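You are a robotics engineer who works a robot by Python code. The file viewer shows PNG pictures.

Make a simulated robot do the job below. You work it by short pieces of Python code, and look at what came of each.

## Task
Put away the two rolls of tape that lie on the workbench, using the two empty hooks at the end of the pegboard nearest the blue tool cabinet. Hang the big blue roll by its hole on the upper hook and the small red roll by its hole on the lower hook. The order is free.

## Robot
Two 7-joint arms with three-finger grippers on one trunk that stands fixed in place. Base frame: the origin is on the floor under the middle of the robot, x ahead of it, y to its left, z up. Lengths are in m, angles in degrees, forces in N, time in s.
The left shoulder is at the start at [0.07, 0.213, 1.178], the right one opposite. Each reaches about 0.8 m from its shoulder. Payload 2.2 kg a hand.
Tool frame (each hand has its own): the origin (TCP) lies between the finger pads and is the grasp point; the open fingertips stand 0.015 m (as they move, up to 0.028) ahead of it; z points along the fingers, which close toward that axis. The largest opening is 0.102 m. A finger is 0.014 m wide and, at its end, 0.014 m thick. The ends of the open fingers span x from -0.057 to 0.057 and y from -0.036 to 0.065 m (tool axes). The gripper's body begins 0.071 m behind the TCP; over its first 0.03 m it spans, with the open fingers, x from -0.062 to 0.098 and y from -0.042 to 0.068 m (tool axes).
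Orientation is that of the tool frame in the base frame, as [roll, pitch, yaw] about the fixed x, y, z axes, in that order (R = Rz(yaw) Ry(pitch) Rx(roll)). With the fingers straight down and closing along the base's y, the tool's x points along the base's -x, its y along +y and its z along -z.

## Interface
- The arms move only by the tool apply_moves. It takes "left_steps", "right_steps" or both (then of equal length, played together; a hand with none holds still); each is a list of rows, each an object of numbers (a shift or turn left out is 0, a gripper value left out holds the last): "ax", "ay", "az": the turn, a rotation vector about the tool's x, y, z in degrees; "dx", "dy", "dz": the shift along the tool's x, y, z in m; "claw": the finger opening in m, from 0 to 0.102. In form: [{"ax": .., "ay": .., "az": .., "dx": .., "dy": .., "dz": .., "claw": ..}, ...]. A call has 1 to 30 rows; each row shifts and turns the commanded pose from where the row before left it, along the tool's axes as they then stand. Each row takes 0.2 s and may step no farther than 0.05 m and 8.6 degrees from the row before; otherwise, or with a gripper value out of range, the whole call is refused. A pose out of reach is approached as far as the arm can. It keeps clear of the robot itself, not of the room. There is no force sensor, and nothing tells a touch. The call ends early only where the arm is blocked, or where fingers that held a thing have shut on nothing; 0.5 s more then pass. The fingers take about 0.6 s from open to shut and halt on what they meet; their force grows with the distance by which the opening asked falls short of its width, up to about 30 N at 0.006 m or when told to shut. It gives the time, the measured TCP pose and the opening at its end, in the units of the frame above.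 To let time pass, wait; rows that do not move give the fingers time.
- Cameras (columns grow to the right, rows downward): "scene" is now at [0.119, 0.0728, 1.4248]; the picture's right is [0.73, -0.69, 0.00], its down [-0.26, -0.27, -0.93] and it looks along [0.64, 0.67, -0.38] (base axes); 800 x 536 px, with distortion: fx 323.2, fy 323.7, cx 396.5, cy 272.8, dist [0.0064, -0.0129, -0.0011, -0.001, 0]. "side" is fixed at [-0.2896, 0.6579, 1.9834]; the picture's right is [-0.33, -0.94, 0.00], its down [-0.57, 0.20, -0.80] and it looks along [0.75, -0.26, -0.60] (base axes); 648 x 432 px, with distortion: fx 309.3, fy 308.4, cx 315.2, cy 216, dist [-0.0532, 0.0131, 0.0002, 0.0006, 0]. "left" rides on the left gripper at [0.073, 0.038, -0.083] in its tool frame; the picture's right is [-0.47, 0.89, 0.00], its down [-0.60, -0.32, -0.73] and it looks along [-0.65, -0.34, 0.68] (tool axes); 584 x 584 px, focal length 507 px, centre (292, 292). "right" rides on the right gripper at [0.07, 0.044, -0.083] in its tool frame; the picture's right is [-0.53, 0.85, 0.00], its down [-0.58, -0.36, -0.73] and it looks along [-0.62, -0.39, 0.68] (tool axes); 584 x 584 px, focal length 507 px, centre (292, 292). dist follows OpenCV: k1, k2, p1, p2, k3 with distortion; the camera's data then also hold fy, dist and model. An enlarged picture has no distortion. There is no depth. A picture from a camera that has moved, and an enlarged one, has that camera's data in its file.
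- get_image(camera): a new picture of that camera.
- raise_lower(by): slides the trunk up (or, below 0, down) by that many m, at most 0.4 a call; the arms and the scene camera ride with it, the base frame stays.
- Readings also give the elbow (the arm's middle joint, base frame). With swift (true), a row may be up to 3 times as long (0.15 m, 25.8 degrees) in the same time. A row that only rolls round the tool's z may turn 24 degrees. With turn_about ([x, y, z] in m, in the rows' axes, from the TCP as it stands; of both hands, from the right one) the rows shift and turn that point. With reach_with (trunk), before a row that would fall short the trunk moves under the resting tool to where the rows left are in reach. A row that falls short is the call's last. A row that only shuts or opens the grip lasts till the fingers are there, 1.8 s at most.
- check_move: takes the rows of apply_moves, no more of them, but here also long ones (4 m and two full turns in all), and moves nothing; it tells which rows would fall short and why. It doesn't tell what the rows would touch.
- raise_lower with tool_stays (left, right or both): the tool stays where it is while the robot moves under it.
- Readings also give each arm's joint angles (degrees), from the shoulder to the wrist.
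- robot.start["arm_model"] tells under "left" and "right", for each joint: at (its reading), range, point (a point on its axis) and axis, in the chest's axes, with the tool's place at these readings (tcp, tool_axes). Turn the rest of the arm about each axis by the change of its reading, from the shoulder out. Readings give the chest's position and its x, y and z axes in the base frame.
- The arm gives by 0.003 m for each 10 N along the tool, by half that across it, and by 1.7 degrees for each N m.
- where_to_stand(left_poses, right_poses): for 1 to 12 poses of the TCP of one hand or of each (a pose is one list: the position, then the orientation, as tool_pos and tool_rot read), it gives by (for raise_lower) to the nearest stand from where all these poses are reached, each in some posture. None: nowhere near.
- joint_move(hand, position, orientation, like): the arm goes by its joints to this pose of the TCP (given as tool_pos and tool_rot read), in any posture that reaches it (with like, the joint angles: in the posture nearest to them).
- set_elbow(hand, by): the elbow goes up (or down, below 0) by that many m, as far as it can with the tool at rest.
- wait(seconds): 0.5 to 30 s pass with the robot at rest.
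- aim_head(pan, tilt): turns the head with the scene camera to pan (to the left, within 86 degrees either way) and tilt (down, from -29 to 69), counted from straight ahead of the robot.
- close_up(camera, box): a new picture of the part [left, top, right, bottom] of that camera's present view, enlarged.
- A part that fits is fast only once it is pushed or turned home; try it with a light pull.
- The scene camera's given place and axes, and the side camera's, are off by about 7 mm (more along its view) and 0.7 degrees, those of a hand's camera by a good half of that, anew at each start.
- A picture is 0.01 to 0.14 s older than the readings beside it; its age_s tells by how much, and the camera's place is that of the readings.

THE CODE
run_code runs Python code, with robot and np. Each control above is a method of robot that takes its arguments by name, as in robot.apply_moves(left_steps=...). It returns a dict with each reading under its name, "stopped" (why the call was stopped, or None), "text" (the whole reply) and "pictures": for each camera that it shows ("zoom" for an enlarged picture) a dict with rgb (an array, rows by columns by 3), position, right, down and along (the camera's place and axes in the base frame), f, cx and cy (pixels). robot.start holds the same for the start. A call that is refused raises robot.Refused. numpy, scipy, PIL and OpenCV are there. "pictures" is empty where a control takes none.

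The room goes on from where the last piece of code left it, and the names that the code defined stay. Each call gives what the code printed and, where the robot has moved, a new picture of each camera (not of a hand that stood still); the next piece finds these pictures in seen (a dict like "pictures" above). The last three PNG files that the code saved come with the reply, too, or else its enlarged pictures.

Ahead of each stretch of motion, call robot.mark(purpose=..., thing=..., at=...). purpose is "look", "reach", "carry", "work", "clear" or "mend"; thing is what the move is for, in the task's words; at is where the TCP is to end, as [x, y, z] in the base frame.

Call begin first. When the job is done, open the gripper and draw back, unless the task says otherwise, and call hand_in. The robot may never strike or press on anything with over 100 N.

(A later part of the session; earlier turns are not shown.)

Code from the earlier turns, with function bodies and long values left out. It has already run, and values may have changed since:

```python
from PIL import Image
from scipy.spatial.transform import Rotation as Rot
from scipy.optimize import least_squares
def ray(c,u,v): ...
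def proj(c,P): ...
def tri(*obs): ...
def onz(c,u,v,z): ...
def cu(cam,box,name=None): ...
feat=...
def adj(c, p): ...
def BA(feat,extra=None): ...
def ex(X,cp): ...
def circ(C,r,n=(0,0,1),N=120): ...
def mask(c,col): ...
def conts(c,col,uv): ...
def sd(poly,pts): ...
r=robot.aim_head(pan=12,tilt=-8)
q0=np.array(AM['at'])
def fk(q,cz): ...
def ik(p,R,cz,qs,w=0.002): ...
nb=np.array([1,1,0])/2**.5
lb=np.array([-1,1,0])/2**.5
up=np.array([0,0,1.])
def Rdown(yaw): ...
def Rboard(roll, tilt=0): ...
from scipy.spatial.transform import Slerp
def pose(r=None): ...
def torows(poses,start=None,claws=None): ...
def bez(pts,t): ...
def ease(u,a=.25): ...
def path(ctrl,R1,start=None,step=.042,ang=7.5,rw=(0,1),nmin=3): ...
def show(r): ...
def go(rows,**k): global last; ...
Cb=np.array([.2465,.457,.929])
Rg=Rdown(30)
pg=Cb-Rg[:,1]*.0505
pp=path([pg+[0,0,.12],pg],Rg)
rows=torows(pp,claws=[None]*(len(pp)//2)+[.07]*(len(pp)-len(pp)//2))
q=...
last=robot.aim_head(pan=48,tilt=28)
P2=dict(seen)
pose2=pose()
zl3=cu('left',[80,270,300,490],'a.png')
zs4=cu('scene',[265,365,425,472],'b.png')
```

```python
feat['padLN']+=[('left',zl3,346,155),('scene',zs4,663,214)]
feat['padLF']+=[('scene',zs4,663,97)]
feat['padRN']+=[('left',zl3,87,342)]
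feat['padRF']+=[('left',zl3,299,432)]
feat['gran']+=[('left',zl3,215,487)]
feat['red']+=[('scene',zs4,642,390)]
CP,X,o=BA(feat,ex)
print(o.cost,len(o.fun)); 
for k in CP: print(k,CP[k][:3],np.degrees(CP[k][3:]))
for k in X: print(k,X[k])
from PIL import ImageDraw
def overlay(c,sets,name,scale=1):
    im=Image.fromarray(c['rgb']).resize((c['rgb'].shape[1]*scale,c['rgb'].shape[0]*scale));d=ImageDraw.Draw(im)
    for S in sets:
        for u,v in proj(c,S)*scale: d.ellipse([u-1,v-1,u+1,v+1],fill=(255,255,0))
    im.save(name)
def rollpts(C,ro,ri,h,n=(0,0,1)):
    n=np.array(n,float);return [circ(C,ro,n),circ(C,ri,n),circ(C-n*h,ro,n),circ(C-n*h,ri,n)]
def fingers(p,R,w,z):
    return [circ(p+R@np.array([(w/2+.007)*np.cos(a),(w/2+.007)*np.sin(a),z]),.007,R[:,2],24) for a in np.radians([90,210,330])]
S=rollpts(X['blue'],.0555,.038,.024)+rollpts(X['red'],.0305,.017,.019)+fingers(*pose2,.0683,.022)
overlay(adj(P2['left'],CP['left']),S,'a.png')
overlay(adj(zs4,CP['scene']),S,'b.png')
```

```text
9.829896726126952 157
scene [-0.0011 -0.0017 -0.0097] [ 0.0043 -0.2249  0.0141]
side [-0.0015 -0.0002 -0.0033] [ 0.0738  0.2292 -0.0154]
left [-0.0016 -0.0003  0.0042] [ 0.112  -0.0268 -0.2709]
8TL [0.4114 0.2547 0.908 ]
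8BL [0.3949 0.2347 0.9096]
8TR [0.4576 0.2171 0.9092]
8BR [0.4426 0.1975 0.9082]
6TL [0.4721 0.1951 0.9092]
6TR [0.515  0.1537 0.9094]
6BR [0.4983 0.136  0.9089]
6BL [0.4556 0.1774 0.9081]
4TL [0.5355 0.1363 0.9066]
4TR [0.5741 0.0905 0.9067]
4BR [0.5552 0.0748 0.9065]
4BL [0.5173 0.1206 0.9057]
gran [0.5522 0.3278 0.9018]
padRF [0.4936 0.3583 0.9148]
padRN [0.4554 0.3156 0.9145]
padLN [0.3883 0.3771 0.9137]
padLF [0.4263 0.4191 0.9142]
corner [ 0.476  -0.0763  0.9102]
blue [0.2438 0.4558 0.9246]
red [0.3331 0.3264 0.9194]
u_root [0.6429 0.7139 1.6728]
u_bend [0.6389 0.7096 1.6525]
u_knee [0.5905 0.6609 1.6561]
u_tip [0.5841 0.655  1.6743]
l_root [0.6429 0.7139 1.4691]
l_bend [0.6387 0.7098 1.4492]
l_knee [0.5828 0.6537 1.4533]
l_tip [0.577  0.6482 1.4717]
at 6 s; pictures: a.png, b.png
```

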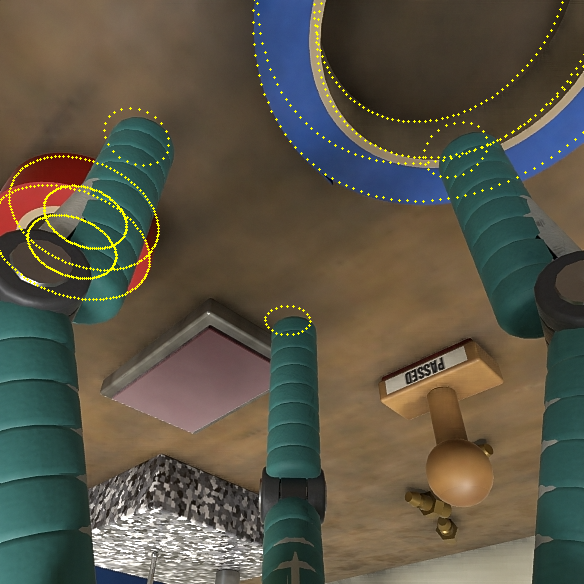

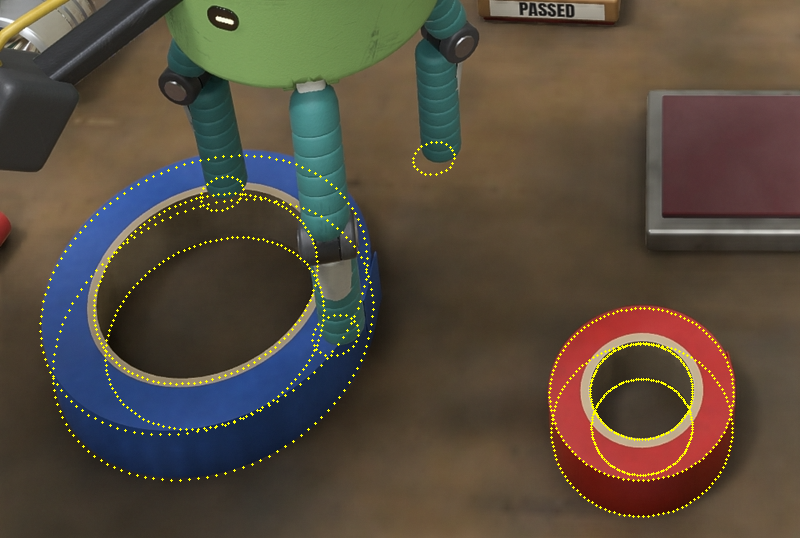

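```python
Cb=np.array([.2445,.4565,.9245])
pg=Cb-Rg[:,1]*.0505;pg[2]=.932
robot.mark(purpose='reach',thing='big blue roll of tape',at=pg.tolist())
rows=torows(path([pg],Rg,step=.022))+[dict(claw=.012)]
go(rows);
```

```text
stopped stopped in row 5 (left hand): the arm was blocked; the commanded pose is now the measured one
{'time': 8.8, 'left_tool_pos': [0.269, 0.4137, 0.9519], 'left_tool_rot': [179.3, -1.1, -150.0], 'left_width': 0.0152, 'left_joint angles': [36.4, 112.6, -51.9, 132.6, -84.5, 69.5, -124.5], 'left_elbow': [0.0272, 0.5006, 1.2661], 'right_tool_pos': [0.4922, -0.1052, 1.2622], 'chest position': [-0.0002, -0.0001, 1.179]}
at 9 s; pictures: scene, left, side
```

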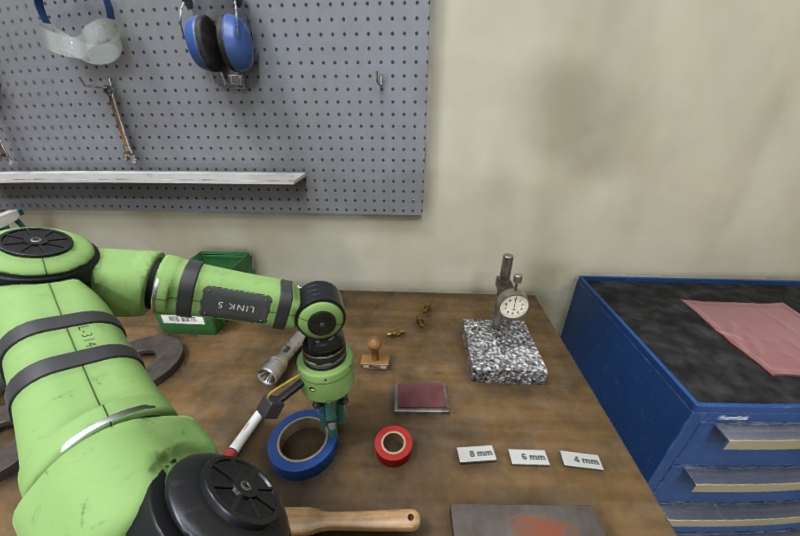

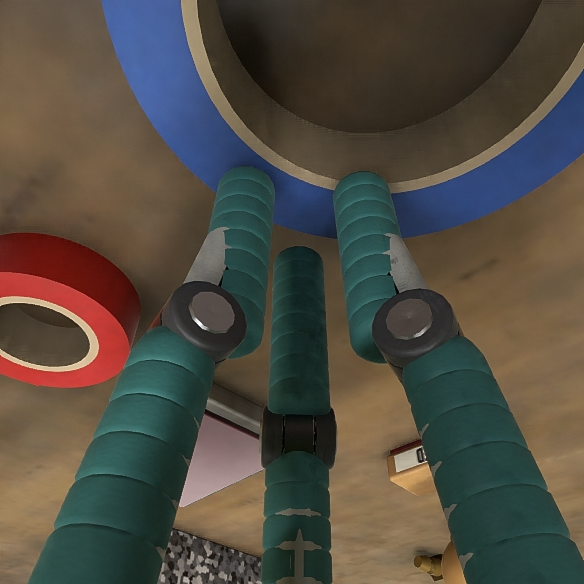

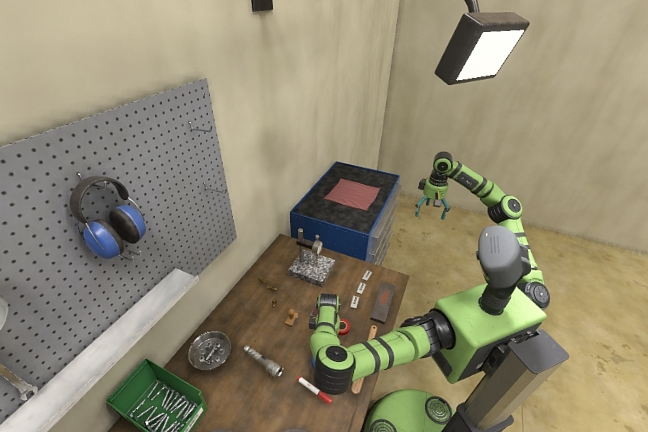

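```python
print(last['text']);print(rows)
P3=dict(seen);pose3=pose()
zs6=cu('scene',[250,385,400,486],'a.png')
S=rollpts(X['blue'],.0555,.038,.024)+rollpts(X['red'],.0305,.017,.019)+fingers(*pose3,.0152,.028)
overlay(adj(P3['left'],CP['left']),S,'b.png')
overlay(adj(zs6,CP['scene']),S,'c.png')
```

```text
time: 8.8
left_tool_pos: [0.269, 0.4137, 0.9519]
left_tool_rot: [179.3, -1.1, -150.0]
left_width: 0.0152
left_joint angles: [36.4, 112.6, -51.9, 132.6, -84.5, 69.5, -124.5]
left_elbow: [0.0272, 0.5006, 1.2661]
right_tool_pos: [0.4922, -0.1052, 1.2622]
right_tool_rot: [-179.9, 0.0, -180.0]
right_width: 0.0995
right_joint angles: [124.4, 17.5, -88.7, 61.3, -65.0, 115.1, -130.3]
right_elbow: [0.3139, -0.2772, 1.3446]
left joints allow a turn about the tool's z of: [40.0, -320.0]
trunk travel left (down, up): [-0.717, 0.223]
chest position: [-0.0002, -0.0001, 1.179]
chest axes: [[1.0, 0.0, 0.0003], [0.0, 1.0, 0.0], [-0.0003, 0.0, 1.0]]
head pan, tilt: [48.0, 28.0]
stopped in row 5 (left hand): the arm was blocked; the commanded pose is now the measured one
[{'dx': 0.00039886285350794465, 'dy': 0.0002301966995267546, 'dz': 0.010018984567183595, 'ax': 0.033275087998921975, 'ay': -0.0333914431640366, 'az': 0.03327508799891905}, {'dx': 0.0008096740548643453, 'dy': 0.00047156367662399954, 'dz': 0.020037230123925373, 'ax': 0.06655017599784395, 'ay': -0.06678288632807333, 'az': 0.06655017599784879}, {'dx': 0.0008335888899377263, 'dy': 0.0004938820985289311, 'dz': 0.02003571175303497, 'ax': 0.066550175997844, 'ay': -0.06678288632807329, 'az': 0.0665501759978352}, {'dx': 0.00042876391499365753, 'dy': 0.000258085467006668, 'dz': 0.010017069793645441, 'ax': 0.03327508799892197, 'ay': -0.03339144316403666, 'az': 0.033275087998928164}, {'claw': 0.012}]
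at 9 s; pictures: a.png, b.png, c.png
```

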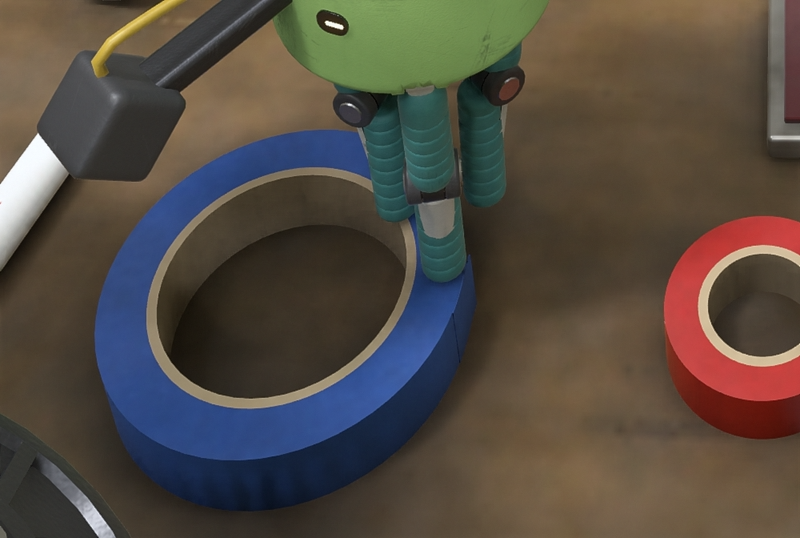

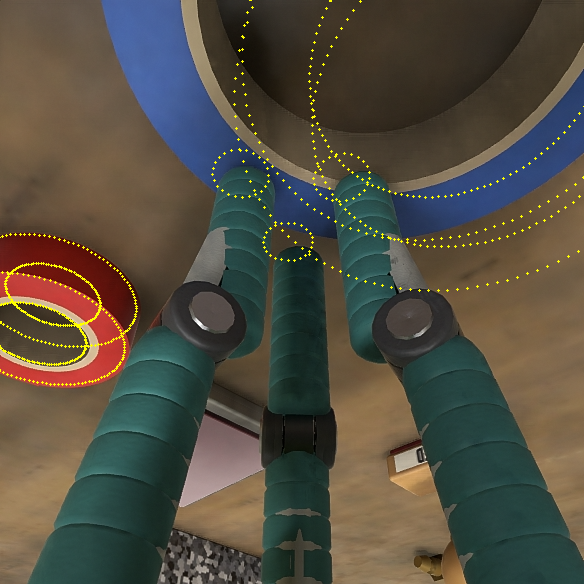

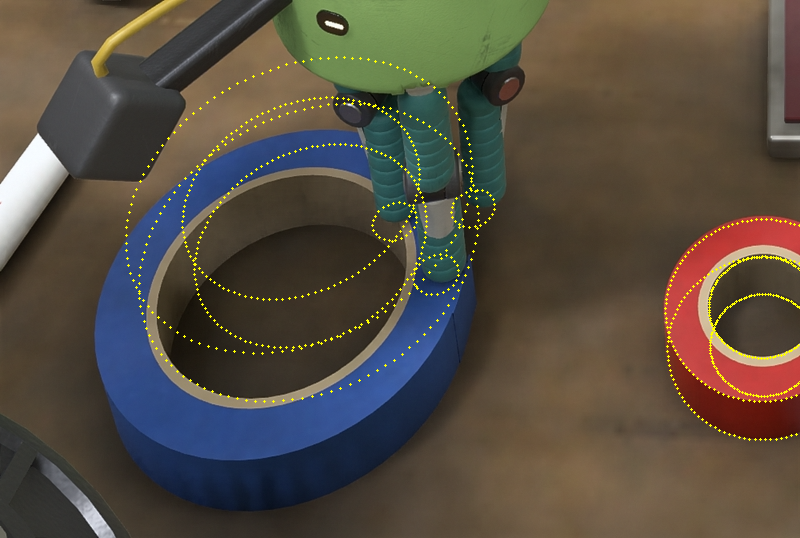

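```python
cs6=adj(zs6,CP['scene']);cl3=adj(P3['left'],CP['left'])
core_s=[(147,318),(160,262),(200,210),(255,177),(310,167),(350,172),(416,255),(407,305),(370,360),(310,397),(250,408),(195,396),(160,363)]
out_s=[(95,335),(115,260),(190,174),(260,139),(320,129),(130,420),(232,461),(330,442),(410,378)]
core_l=[(181,5),(190,65),(220,125),(290,181),(420,190),(500,158),(560,103)]
out_l=[(103,5),(122,75),(165,147),(205,186),(300,233),(430,232),(510,205),(570,165)]
def nrm(a,b): return np.array([a,b,np.sqrt(1-a*a-b*b)])
def f(x):
    n=nrm(*x[3:5]);C=x[:3]
    return np.concatenate([sd(proj(c,circ(C,r,n)),np.array(P,float)) for c,r,P in ((cs6,x[5],core_s),(cs6,x[6],out_s),(cl3,x[5],core_l),(cl3,x[6],out_l))])
o=least_squares(f,[.23,.435,.925,0,0,.0417,.056],x_scale=.001,loss='soft_l1');print(o.x,np.abs(o.fun).mean())
Cb2=o.x[:3];print('shift',Cb2-X['blue'],'in tool',pose3[1].T@(Cb2-X['blue']),'centre in tool',pose3[1].T@(Cb2-pose3[0]))
print(fk(np.array(last['left_joint angles']),1.179)[:2])
for nm,a,b in (('A',(394,211),(362,190)),('B',(485,195),(298,262)),('C',(444,267),(246,188))):
    P,e=tri((cs6,*a),(cl3,*b));print(nm,P,pose3[1].T@(P-pose3[0]),e)
zd5=cu('side',[280,280,430,410],'a.png')
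```

```text
[ 0.2244  0.4311  0.9251 -0.0045 -0.0175  0.0412  0.056 ] 1.4851307614457632
shift [-0.0194 -0.0247  0.0005] in tool [ 0.0291 -0.0117 -0.0001] centre in tool [0.0294 0.0371 0.0278]
(array([0.2692, 0.414 , 0.9517]), array([[-0.8653, -0.5007, -0.0234],
       [-0.5008,  0.8655,  0.0008],
       [ 0.0199,  0.0124, -0.9997]]))
A [0.2641 0.4317 0.9229] [-0.0053  0.0177  0.0292] [0.0009, 0.0009]
B [0.2894 0.4164 0.9234] [-0.0196 -0.0082  0.0281] [0.0009, 0.0009]
C [0.2647 0.4021 0.9238] [ 0.009  -0.0082  0.0282] [0.0004, 0.0004]
at 9 s; pictures: a.png
```

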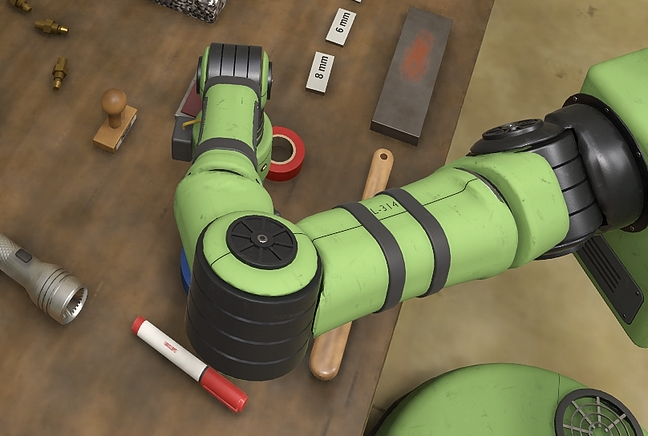

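```python
Rg=Rdown(60)
pg=Cb2-Rg[:,1]*.0505;pg[2]=.933
robot.mark(purpose='mend',thing='big blue roll of tape',at=pg.tolist())
p,R=pose()
pp=[(p+[0,0,.008],R),(p+[0,0,.016],R)]
pp+=path([np.r_[pg[:2],.97]],Rg,start=pp[-1],ang=8.4)
rows=torows(pp,claws=[None]*3+[.062]*(len(pp)-3))
print(len(rows))
go(rows);
```

```text
7
stopped stopped in row 1 (left hand): the held thing left the tool; the commanded pose is now the measured one
{'time': 9.3, 'left_tool_pos': [0.2697, 0.4117, 0.9535], 'left_tool_rot': [179.1, -0.7, -150.0], 'left_width': 0.0083, 'left_joint angles': [36.5, 112.9, -51.6, 133.3, -84.8, 69.4, -124.0], 'left_elbow': [0.03, 0.4975, 1.2656], 'right_tool_pos': [0.4926, -0.1051, 1.2621], 'chest position': [0.0002, 0.0, 1.1791]}
at 9 s; pictures: scene, left, side
```

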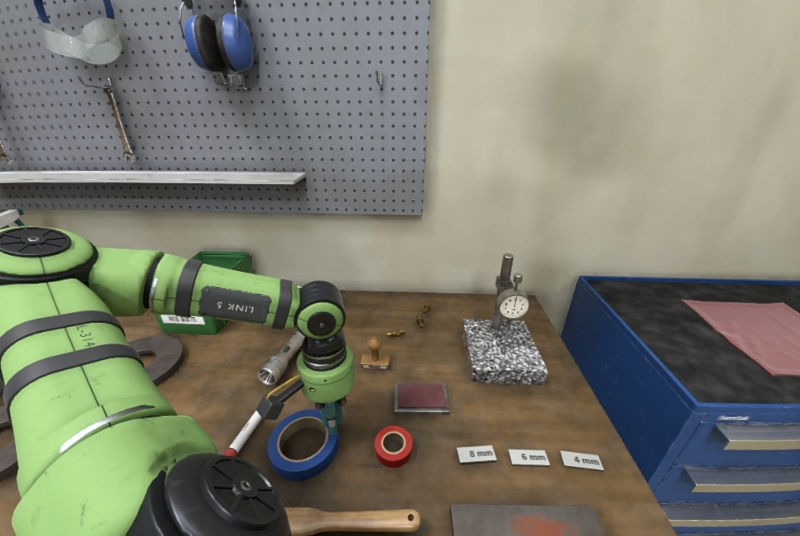

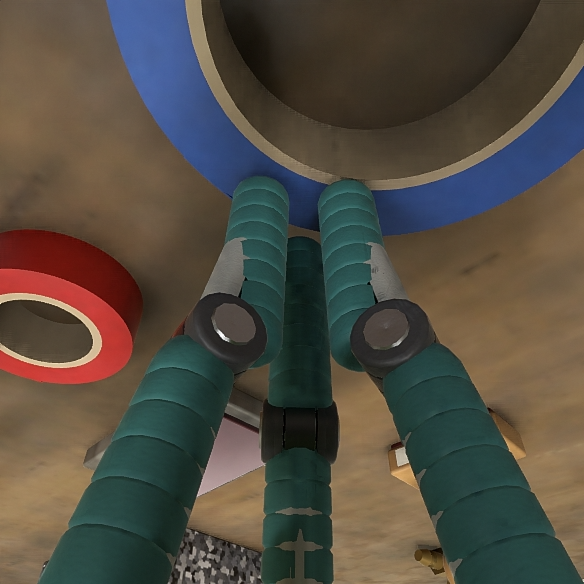

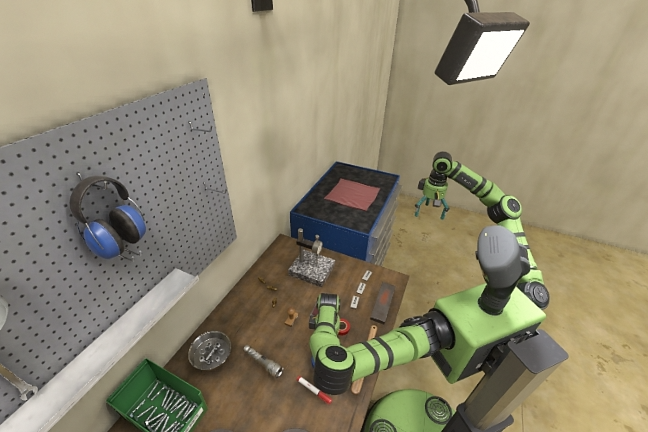

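```python
p,R=pose()
pp=[(p+[0,0,.008],R)]
pp+=path([np.r_[pg[:2],.97]],Rg,start=pp[-1],ang=8.4)
rows=torows(pp,claws=[None]*2+[.062]*(len(pp)-2))
go(rows);
zs7=cu('scene',[250,385,400,486]);cl=robot.get_image(camera='left')['pictures']['left']
S=rollpts(Cb2,.0555,.038,.024)+fingers(*pose(),last['left_width'],.023)
overlay(adj(cl,CP['left']),S,'b.png')
overlay(adj(zs7,CP['scene']),S,'c.png')
```

```text
stopped None
{'time': 11.2, 'left_tool_pos': [0.2661, 0.4058, 0.9713], 'left_tool_rot': [-179.7, 0.1, -120.1], 'left_width': 0.0594, 'left_joint angles': [36.9, 115.6, -49.3, 135.1, -81.8, 68.9, -94.3], 'left_elbow': [0.018, 0.4947, 1.28], 'right_tool_pos': [0.4923, -0.1052, 1.2624], 'chest position': [-0.0001, -0.0002, 1.1792]}
at 11 s; pictures: scene, left, side, b.png, c.png
```

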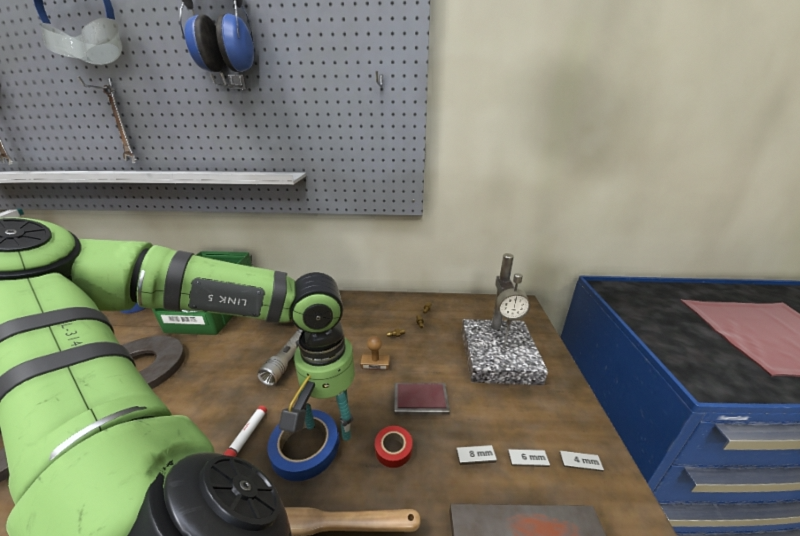

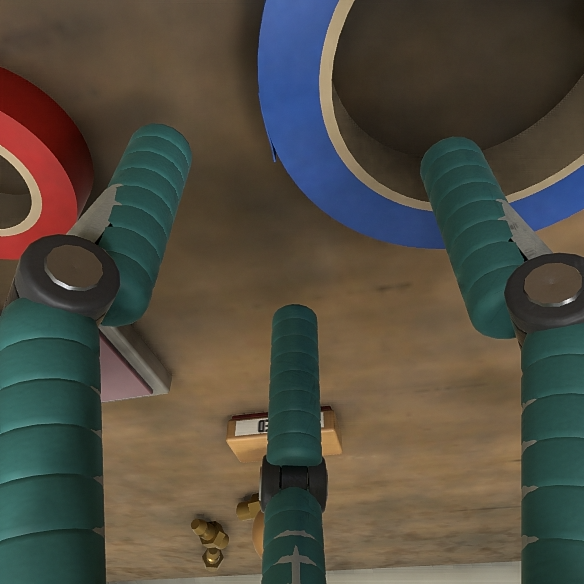

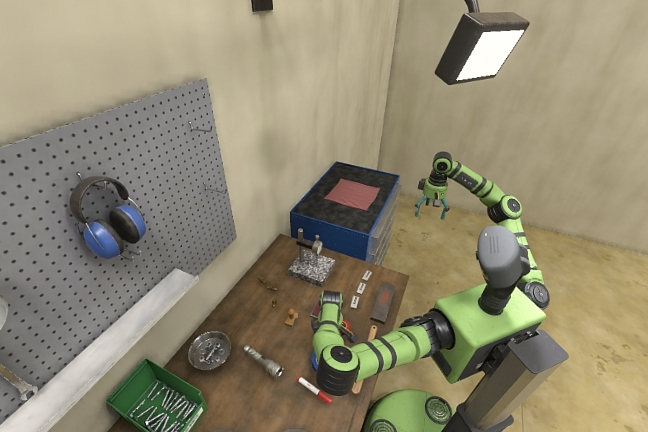

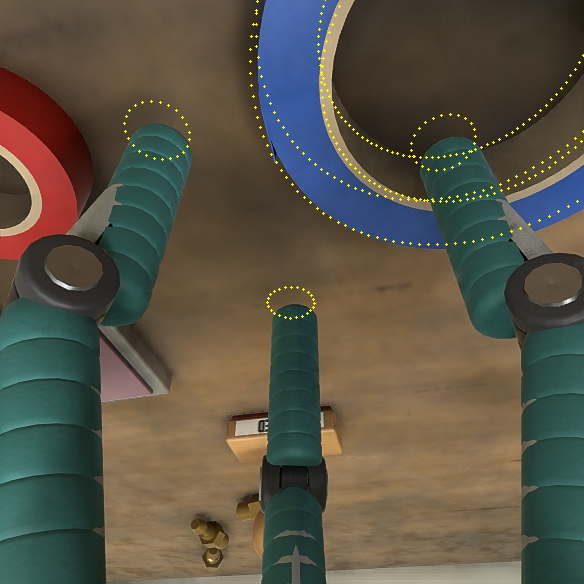

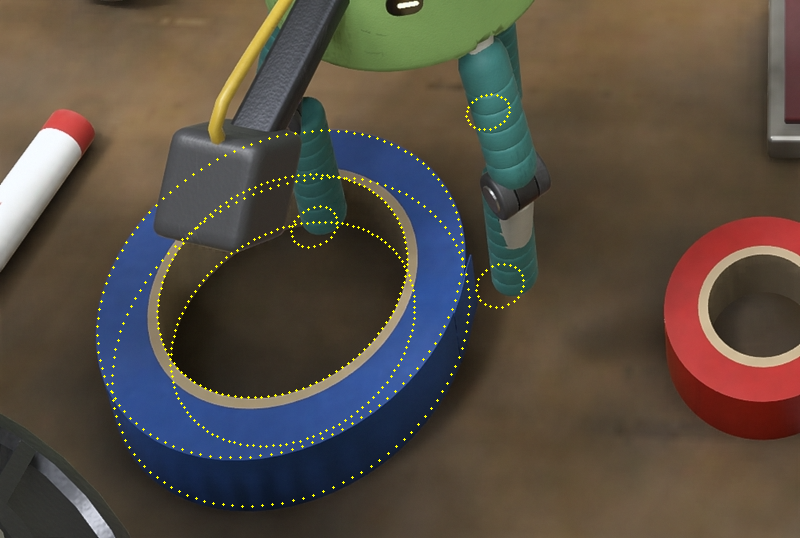

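```python
robot.mark(purpose='reach',thing='big blue roll of tape',at=pg.tolist())
go(torows(path([pg],Rg,step=.013)));
zs7=cu('scene',[250,385,400,486],'c.png')
```

```text
stopped None
{'time': 12.3, 'left_tool_pos': [0.2692, 0.4067, 0.9307], 'left_tool_rot': [179.7, 0.1, -120.1], 'left_width': 0.0594, 'left_joint angles': [33.3, 111.6, -53.3, 134.0, -89.1, 65.0, -91.4], 'left_elbow': [0.035, 0.5006, 1.2648], 'right_tool_pos': [0.4926, -0.1051, 1.2622], 'chest position': [0.0002, 0.0, 1.1792]}
at 12 s; pictures: scene, left, side, c.png
```

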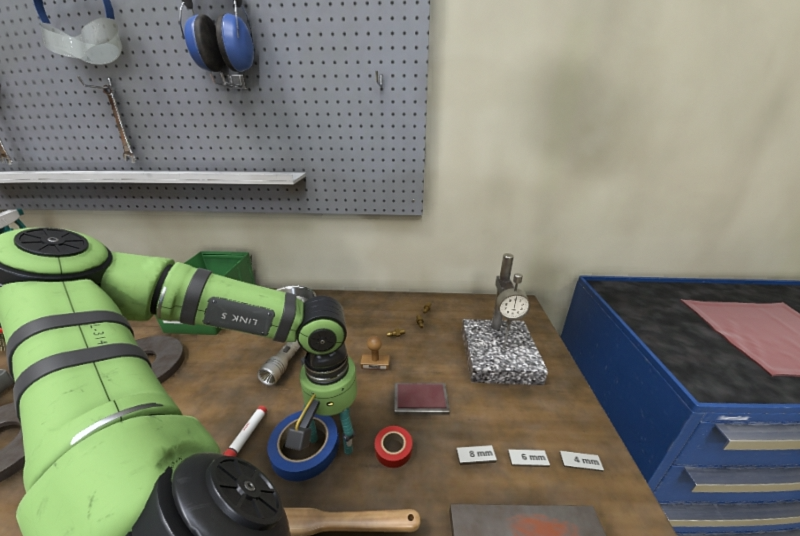

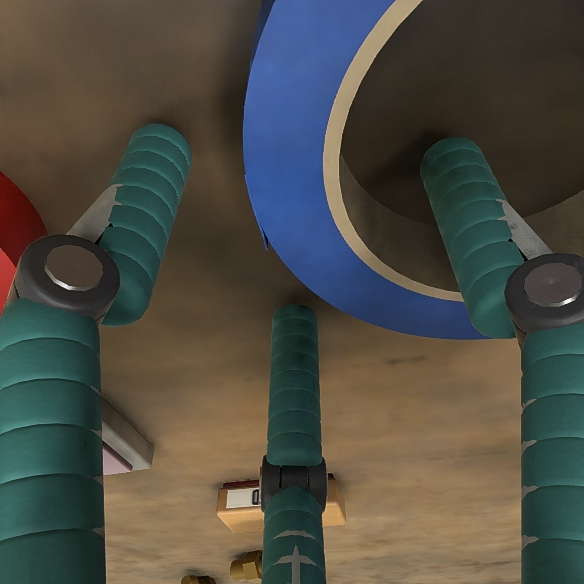

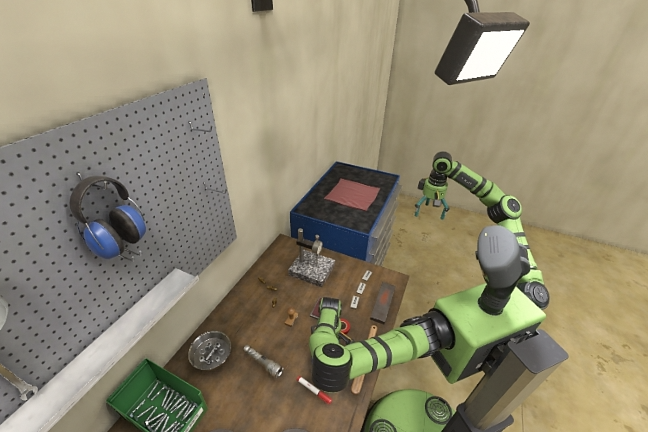

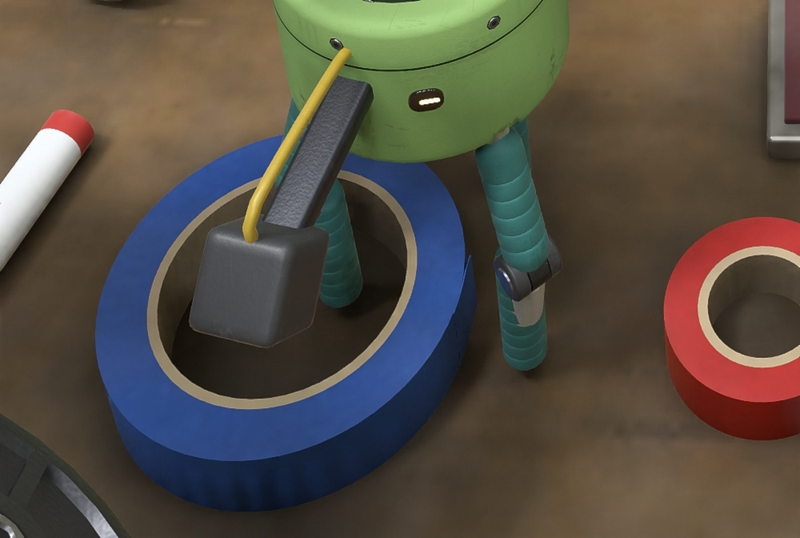

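```python
go([dict(dz=-.0015,claw=.04),dict(claw=.014)]);
zs7=cu('scene',[250,385,400,486],'c.png')
```

```text
stopped None
{'time': 13.0, 'left_tool_pos': [0.271, 0.4071, 0.9329], 'left_tool_rot': [179.8, 0.0, -120.1], 'left_width': 0.0208, 'left_joint angles': [33.3, 111.5, -52.9, 134.0, -88.8, 65.4, -91.3], 'left_elbow': [0.035, 0.5006, 1.2648], 'right_tool_pos': [0.4926, -0.1049, 1.2621], 'chest position': [0.0002, 0.0001, 1.1791]}
at 13 s; pictures: scene, left, side, c.png
```

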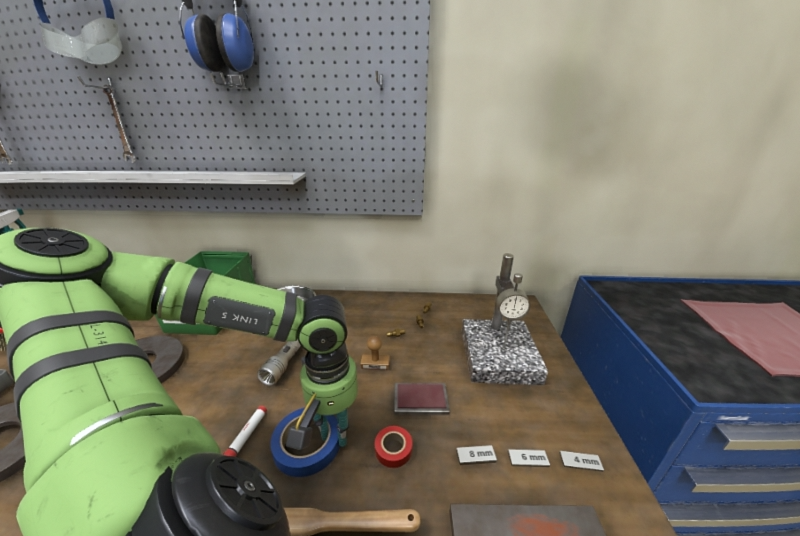

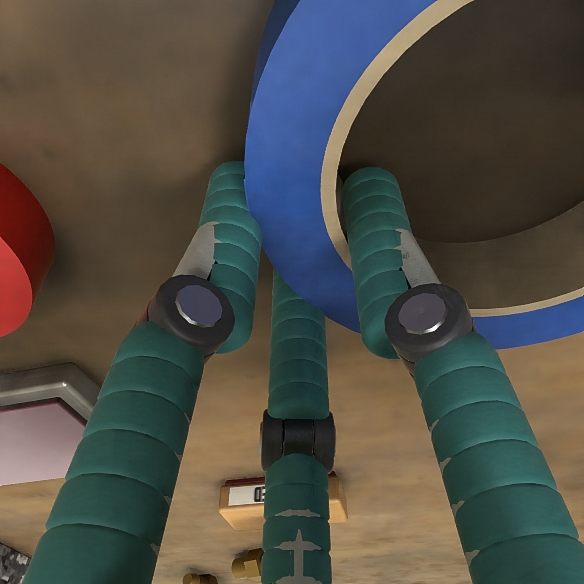

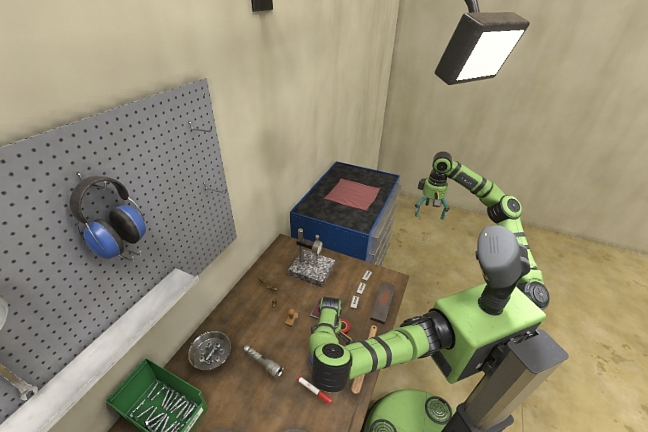

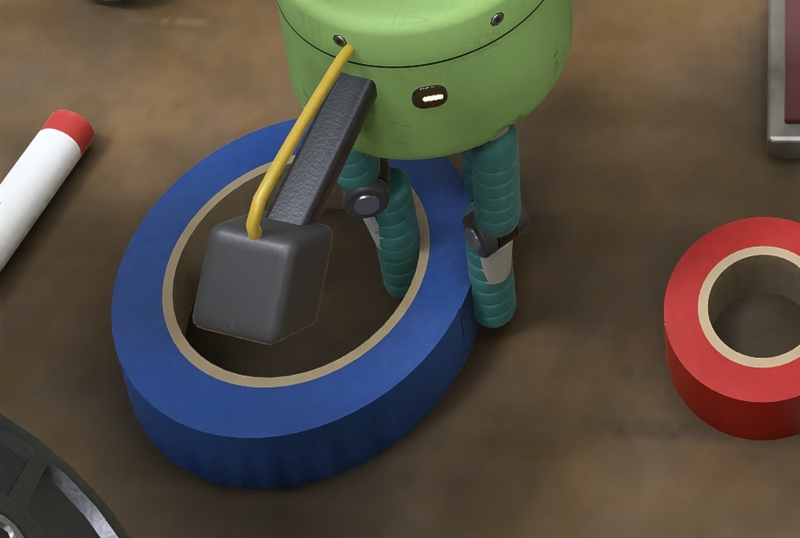

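```python
def NL(n,l,z): return nb*n+lb*l+up*z
def toNL(p): return np.array([p@nb,p@lb,p[2]])
for k in X:
    if k[1]=='_': print(k,toNL(X[k]))
robot.mark(purpose='carry',thing='big blue roll of tape to the upper hook',at=NL(.90,.007,1.595).tolist())
last=robot.raise_lower(by=.21,tool_stays='right');print(last['text'])
```

```text
u_root [0.9594 0.0502 1.6728]
u_bend [0.9535 0.05   1.6525]
u_knee [0.8848 0.0498 1.6561]
u_tip [0.8762 0.0501 1.6743]
l_root [0.9594 0.0502 1.4691]
l_bend [0.9536 0.0503 1.4492]
l_knee [0.8744 0.0502 1.4533]
l_tip [0.8664 0.0503 1.4717]
time: 16.6
left_tool_pos: [0.2693, 0.4067, 1.1428]
left_tool_rot: [179.8, 0.1, -120.1]
left_width: 0.0208
left_joint angles: [33.8, 111.6, -53.3, 134.1, -88.8, 65.5, -91.5]
left_elbow: [0.0358, 0.4995, 1.4718]
right_tool_pos: [0.4938, -0.1056, 1.2621]
right_tool_rot: [-179.9, -0.1, -180.0]
right_width: 0.0995
right_joint angles: [106.3, 29.4, -96.5, 91.6, -75.8, 91.2, -118.4]
right_elbow: [0.3369, -0.3352, 1.462]
trunk travel left (down, up): [-0.926, 0.014]
chest position: [0.0005, 0.0012, 1.388]
chest axes: [[1.0, 0.0, 0.0], [0.0, 1.0, 0.0], [0.0, 0.0, 1.0]]
head pan, tilt: [48.0, 28.0]
at 17 s; pictures: scene, left, side
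```

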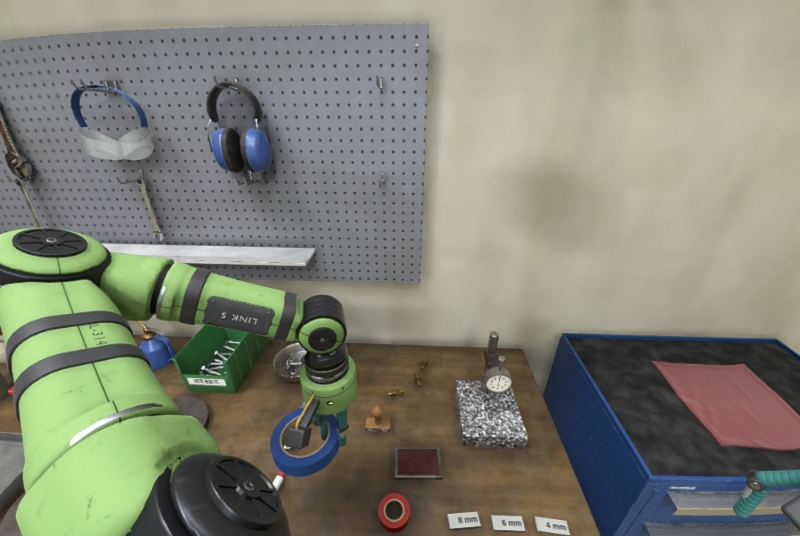

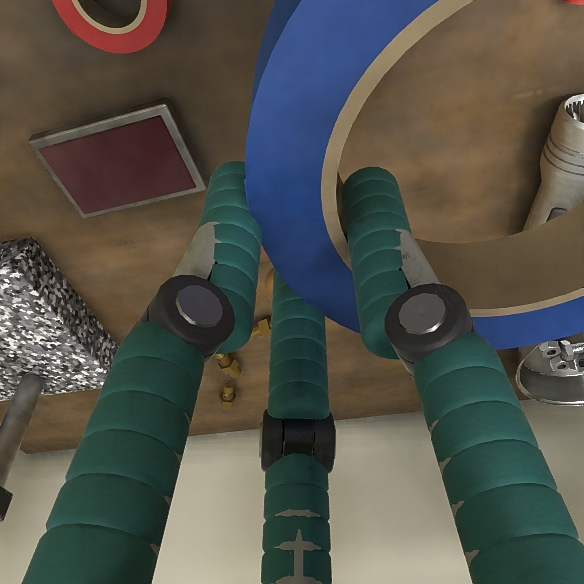

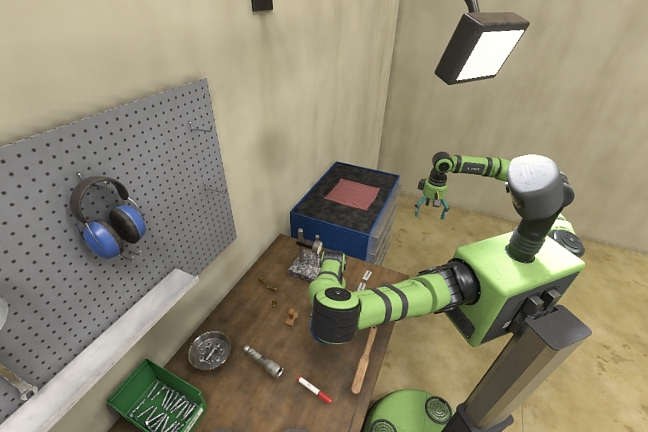

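```python
P4=dict(seen);pose4=pose()
zf1=cu('scene',[347,62,413,106],'a.png')
zf2=cu('scene',[349,158,415,202],'b.png')
zl4=cu('left',[0,0,240,240],'c.png')
zs8=cu('scene',[250,385,400,486]);zs9=cu('scene',[340,440,484,536])
Rb=Rboard(-60)
ctool=np.array([-.002,.05,.02])
pin=NL(.92,.05,1.657)-Rb@ctool
ppre=pin-nb*.095
pp=path([ppre-nb*.10-up*.06,ppre],Rb,rw=(0,.85))
rows=torows(pp);print(len(rows),toNL(pin))
print(robot.check_move(left_steps=rows+[dict(dz=.05),dict(dz=.05)])['text'])
q=np.array(last['left_joint angles'])
for p,R in pp+[(pin,Rb)]:
    q,e=ik(p,R,1.388,q,w=.02);print(q.round(0),round(e,4),fk(q,1.388)[2][3],toNL(p))
```

```text
21 [0.9    0.0077 1.6303]
every row is in reach
[ 34. 112. -53. 134. -89.  66. -91.] 0.0001 [0.0338 0.5018 1.4729] [0.4797 0.0965 1.1459]
[ 34. 112. -50. 135. -90.  68. -91.] 0.0001 [0.0339 0.5015 1.4738] [0.4847 0.0945 1.1554]
[ 34. 112. -47. 136. -91.  71. -90.] 0.0001 [0.0346 0.5014 1.4746] [0.4931 0.0913 1.171 ]
[ 34. 111. -41. 136. -92.  76. -89.] 0.0001 [0.0372 0.5016 1.4747] [0.5049 0.0867 1.1929]
[ 33. 110. -33. 137. -94.  82. -89.] 0.0001 [0.043  0.5025 1.4741] [0.5202 0.0809 1.2211]
[ 29. 109. -23. 136. -97.  88. -90.] 0.0002 [0.0522 0.5026 1.476 ] [0.5381 0.0742 1.2536]
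[ 21. 111. -12. 135. -99.  89. -92.] 0.0002 [0.06   0.497  1.4936] [0.5564 0.0676 1.2862]
[  15.  115.   -5.  134. -101.   88.  -94.] 0.0001 [0.0643 0.4865 1.5188] [0.5749 0.061  1.3186]
[  12.  120.   -0.  132. -103.   86.  -96.] 0.0 [0.0669 0.4758 1.5392] [0.5937 0.0546 1.351 ]
[  10.  123.    2.  130. -107.   85.  -99.] 0.0 [0.069  0.4668 1.5537] [0.6129 0.0482 1.3831]
[   9.  125.    4.  128. -112.   83. -102.] 0.0 [0.071  0.4603 1.5633] [0.6325 0.042  1.4151]
[   8.  126.    5.  125. -118.   81. -105.] 0.0 [0.0733 0.4562 1.569 ] [0.6525 0.036  1.4467]
[   7.  126.    6.  122. -124.   79. -108.] 0.0 [0.0761 0.4541 1.5717] [0.673  0.0301 1.4781]
[   6.  127.    6.  119. -130.   75. -112.] 0.0 [0.0799 0.4535 1.5723] [0.6943 0.0245 1.509 ]
[   4.  126.    7.  114. -137.   71. -114.] 0.0 [0.0849 0.4539 1.5714] [0.7165 0.0193 1.5394]
[   2.  126.    7.  109. -145.   65. -116.] 0.0001 [0.0916 0.455  1.5693] [0.7398 0.0146 1.5687]
[  -2.  128.   11.  101. -141.   60. -119.] 0.0001 [0.1049 0.4472 1.5772] [0.7612 0.0111 1.5929]
[  -6.  130.   14.   94. -139.   57. -123.] 0.0001 [0.1174 0.4414 1.5816] [0.7792 0.009  1.6106]
[  -9.  130.   16.   89. -137.   54. -125.] 0.0001 [0.1279 0.4376 1.5831] [0.7931 0.008  1.6221]
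[ -11.  131.   17.   85. -136.   53. -127.] 0.0 [0.1348 0.436  1.5828] [0.8019 0.0077 1.6284]
[ -12.  131.   18.   84. -136.   53. -128.] 0.0 [0.1375 0.4363 1.5815] [0.805  0.0077 1.6303]
[ -35.  137.   25.   49. -124.   34. -139.] 0.0007 [0.2207 0.4109 1.5612] [0.9    0.0077 1.6303]
at 17 s; pictures: scene, side, a.png, b.png, c.png
```

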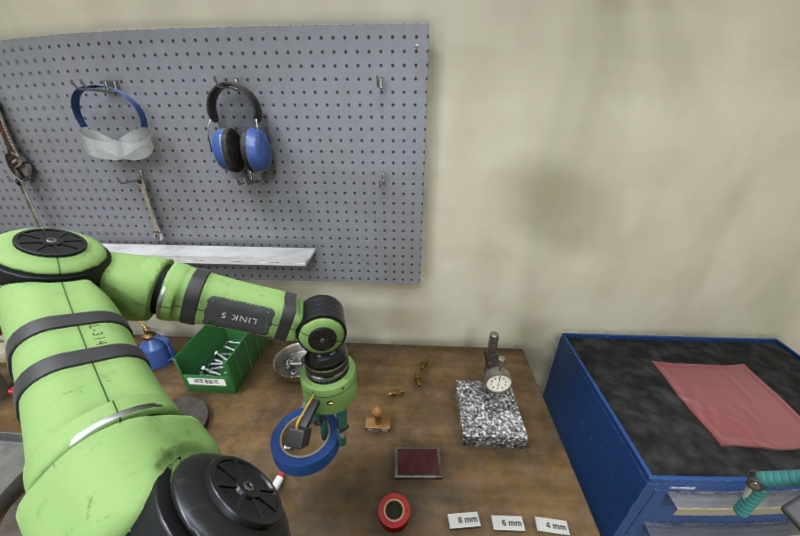

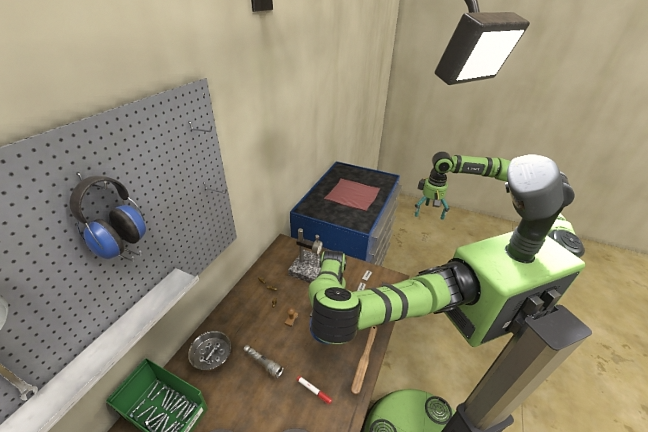

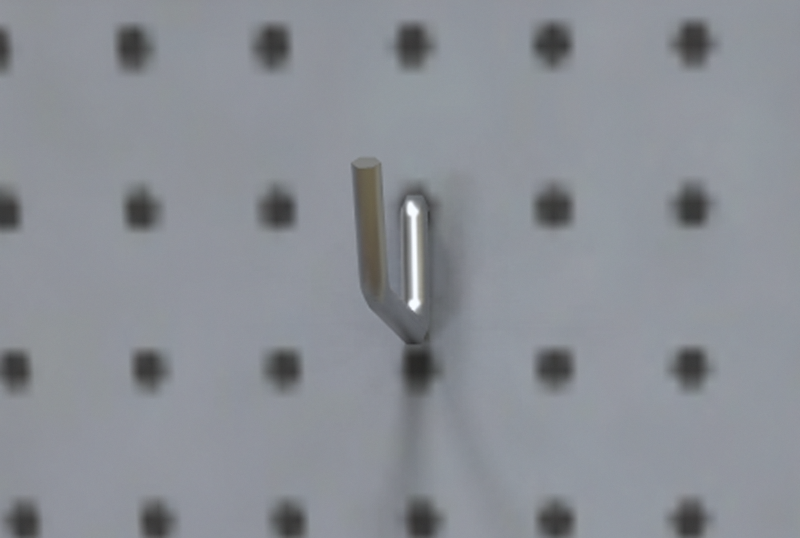

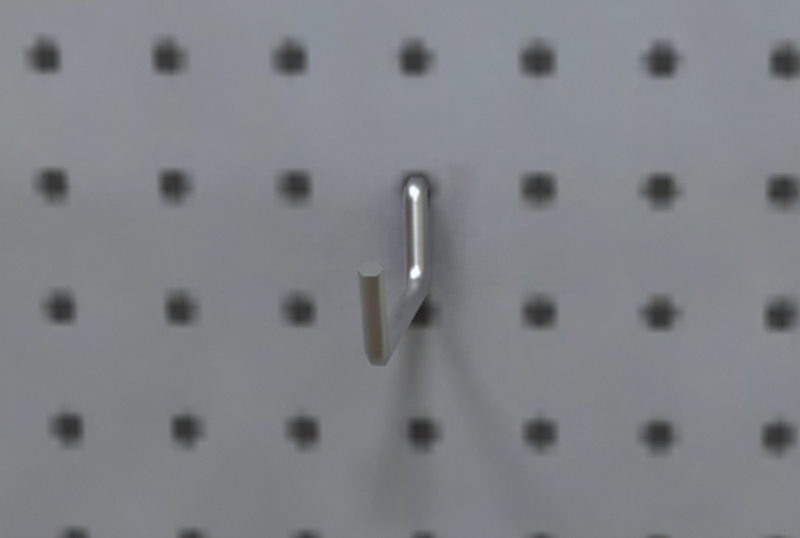

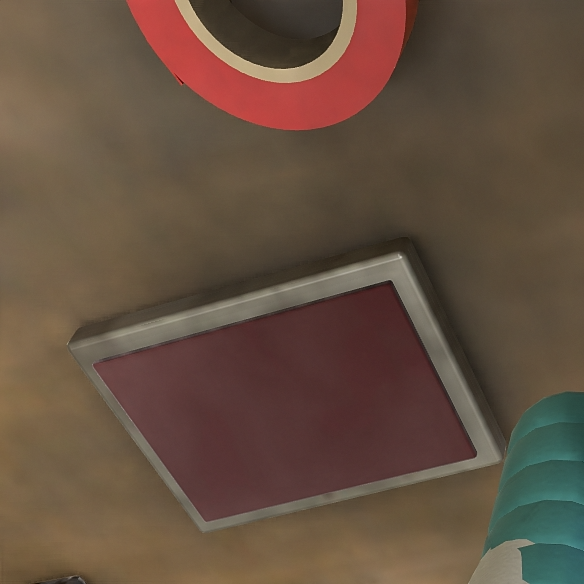

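```python
feat['u_root']+=[('scene',zf1,415,208)];feat['u_bend']+=[('scene',zf1,415,331)];feat['u_knee']+=[('scene',zf1,374,296)];feat['u_tip']+=[('scene',zf1,366,163)]
feat['l_root']+=[('scene',zf2,416,187)];feat['l_bend']+=[('scene',zf2,417,290)];feat['l_knee']+=[('scene',zf2,377,353)];feat['l_tip']+=[('scene',zf2,371,269)]
feat['padLN']+=[('left',zl4,390,283)];feat['padRN']+=[('left',zl4,93,365)];feat['padRF']+=[('left',zl4,204,522)];feat['padLF']+=[('left',zl4,479,457)]
CP,X,o=BA(feat,ex)
print(o.cost,len(o.fun)); 
for k in CP: print(k,CP[k][:3],np.degrees(CP[k][3:]))
for k in X:
    if k[1]=='_': print(k,toNL(X[k]))
print(X['red'],X['gran'])
cs=adj(zs8,CP['scene']);cl=adj(P4['left'],CP['left'])
core_l=[(432,3),(370,65),(335,120),(321,180),(327,230),(342,258),(500,317),(550,313),(580,307)]
out_l=[(298,3),(265,70),(248,135),(246,190),(260,245),(300,300),(350,330),(500,348),(560,343)]
p,R=pose4
def f(x):
    n=R@nrm(*x[3:5]);C=p+R@x[:3]
    return np.r_[np.concatenate([sd(proj(c,circ(C,r,n)),np.array(P,float)) for c,r,P in ((cl,.0413,core_l),(cl,.0558,out_l))]),x[3:5]/.02]
o=least_squares(f,[0,.05,.008,0,0],x_scale=.001,loss='soft_l1');print(o.x,np.abs(o.fun).mean())
overlay(cs,rollpts(p+R@o.x[:3],.0558,.038,.024),'a.png')
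```

```text
14.817713919124431 181
scene [-0.003  -0.002  -0.0112] [-0.0507 -0.3233 -0.0265]
side [-0.001  -0.0001 -0.0038] [-0.0187  0.214  -0.11  ]
left [-0.0019 -0.0014  0.0027] [ 0.1754 -0.0001 -0.4182]
u_root [0.9567 0.0535 1.6722]
u_bend [0.9508 0.0534 1.652 ]
u_knee [0.8822 0.0532 1.6556]
u_tip [0.8738 0.0533 1.674 ]
l_root [0.9567 0.0535 1.4689]
l_bend [0.9509 0.0534 1.4491]
l_knee [0.872  0.0534 1.4538]
l_tip [0.8641 0.0534 1.4718]
[0.3298 0.3268 0.9203] [0.5486 0.3283 0.9026]
[-0.0002  0.0513  0.0023  0.0144  0.0134] 1.1359775815378292
at 17 s; pictures: a.png
```

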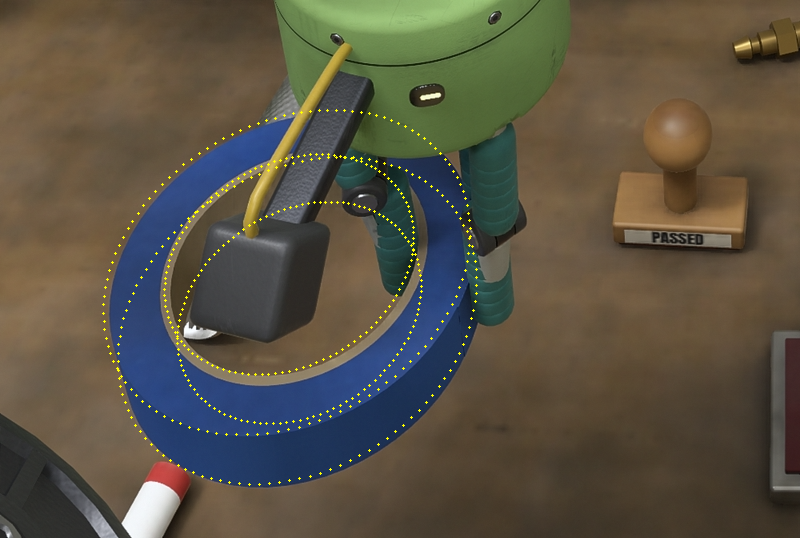

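```python
ctool=np.array([-.001,.05,.019])
pin=NL(.918,.052,1.659)-Rb@ctool
ppre=pin-nb*.085
pp=path([ppre-nb*.10-up*.06,ppre],Rb,rw=(0,.85))
go(torows(pp));
P5=robot.get_image(camera='left')['pictures']['left'];pose5=pose()
zd6=cu('side',[165,85,285,165],'a.png')
```

```text
stopped None
{'time': 21.4, 'left_tool_pos': [0.57, 0.5844, 1.6319], 'left_tool_rot': [90.5, 60.1, 135.6], 'left_width': 0.0208, 'left_joint angles': [-13.6, 131.1, 19.0, 80.4, -134.7, 50.5, -129.3], 'left_elbow': [0.1457, 0.4339, 1.5811], 'right_tool_pos': [0.4939, -0.1041, 1.2628], 'chest position': [0.0004, 0.0012, 1.3882]}
at 21 s; pictures: scene, left, side, a.png
```

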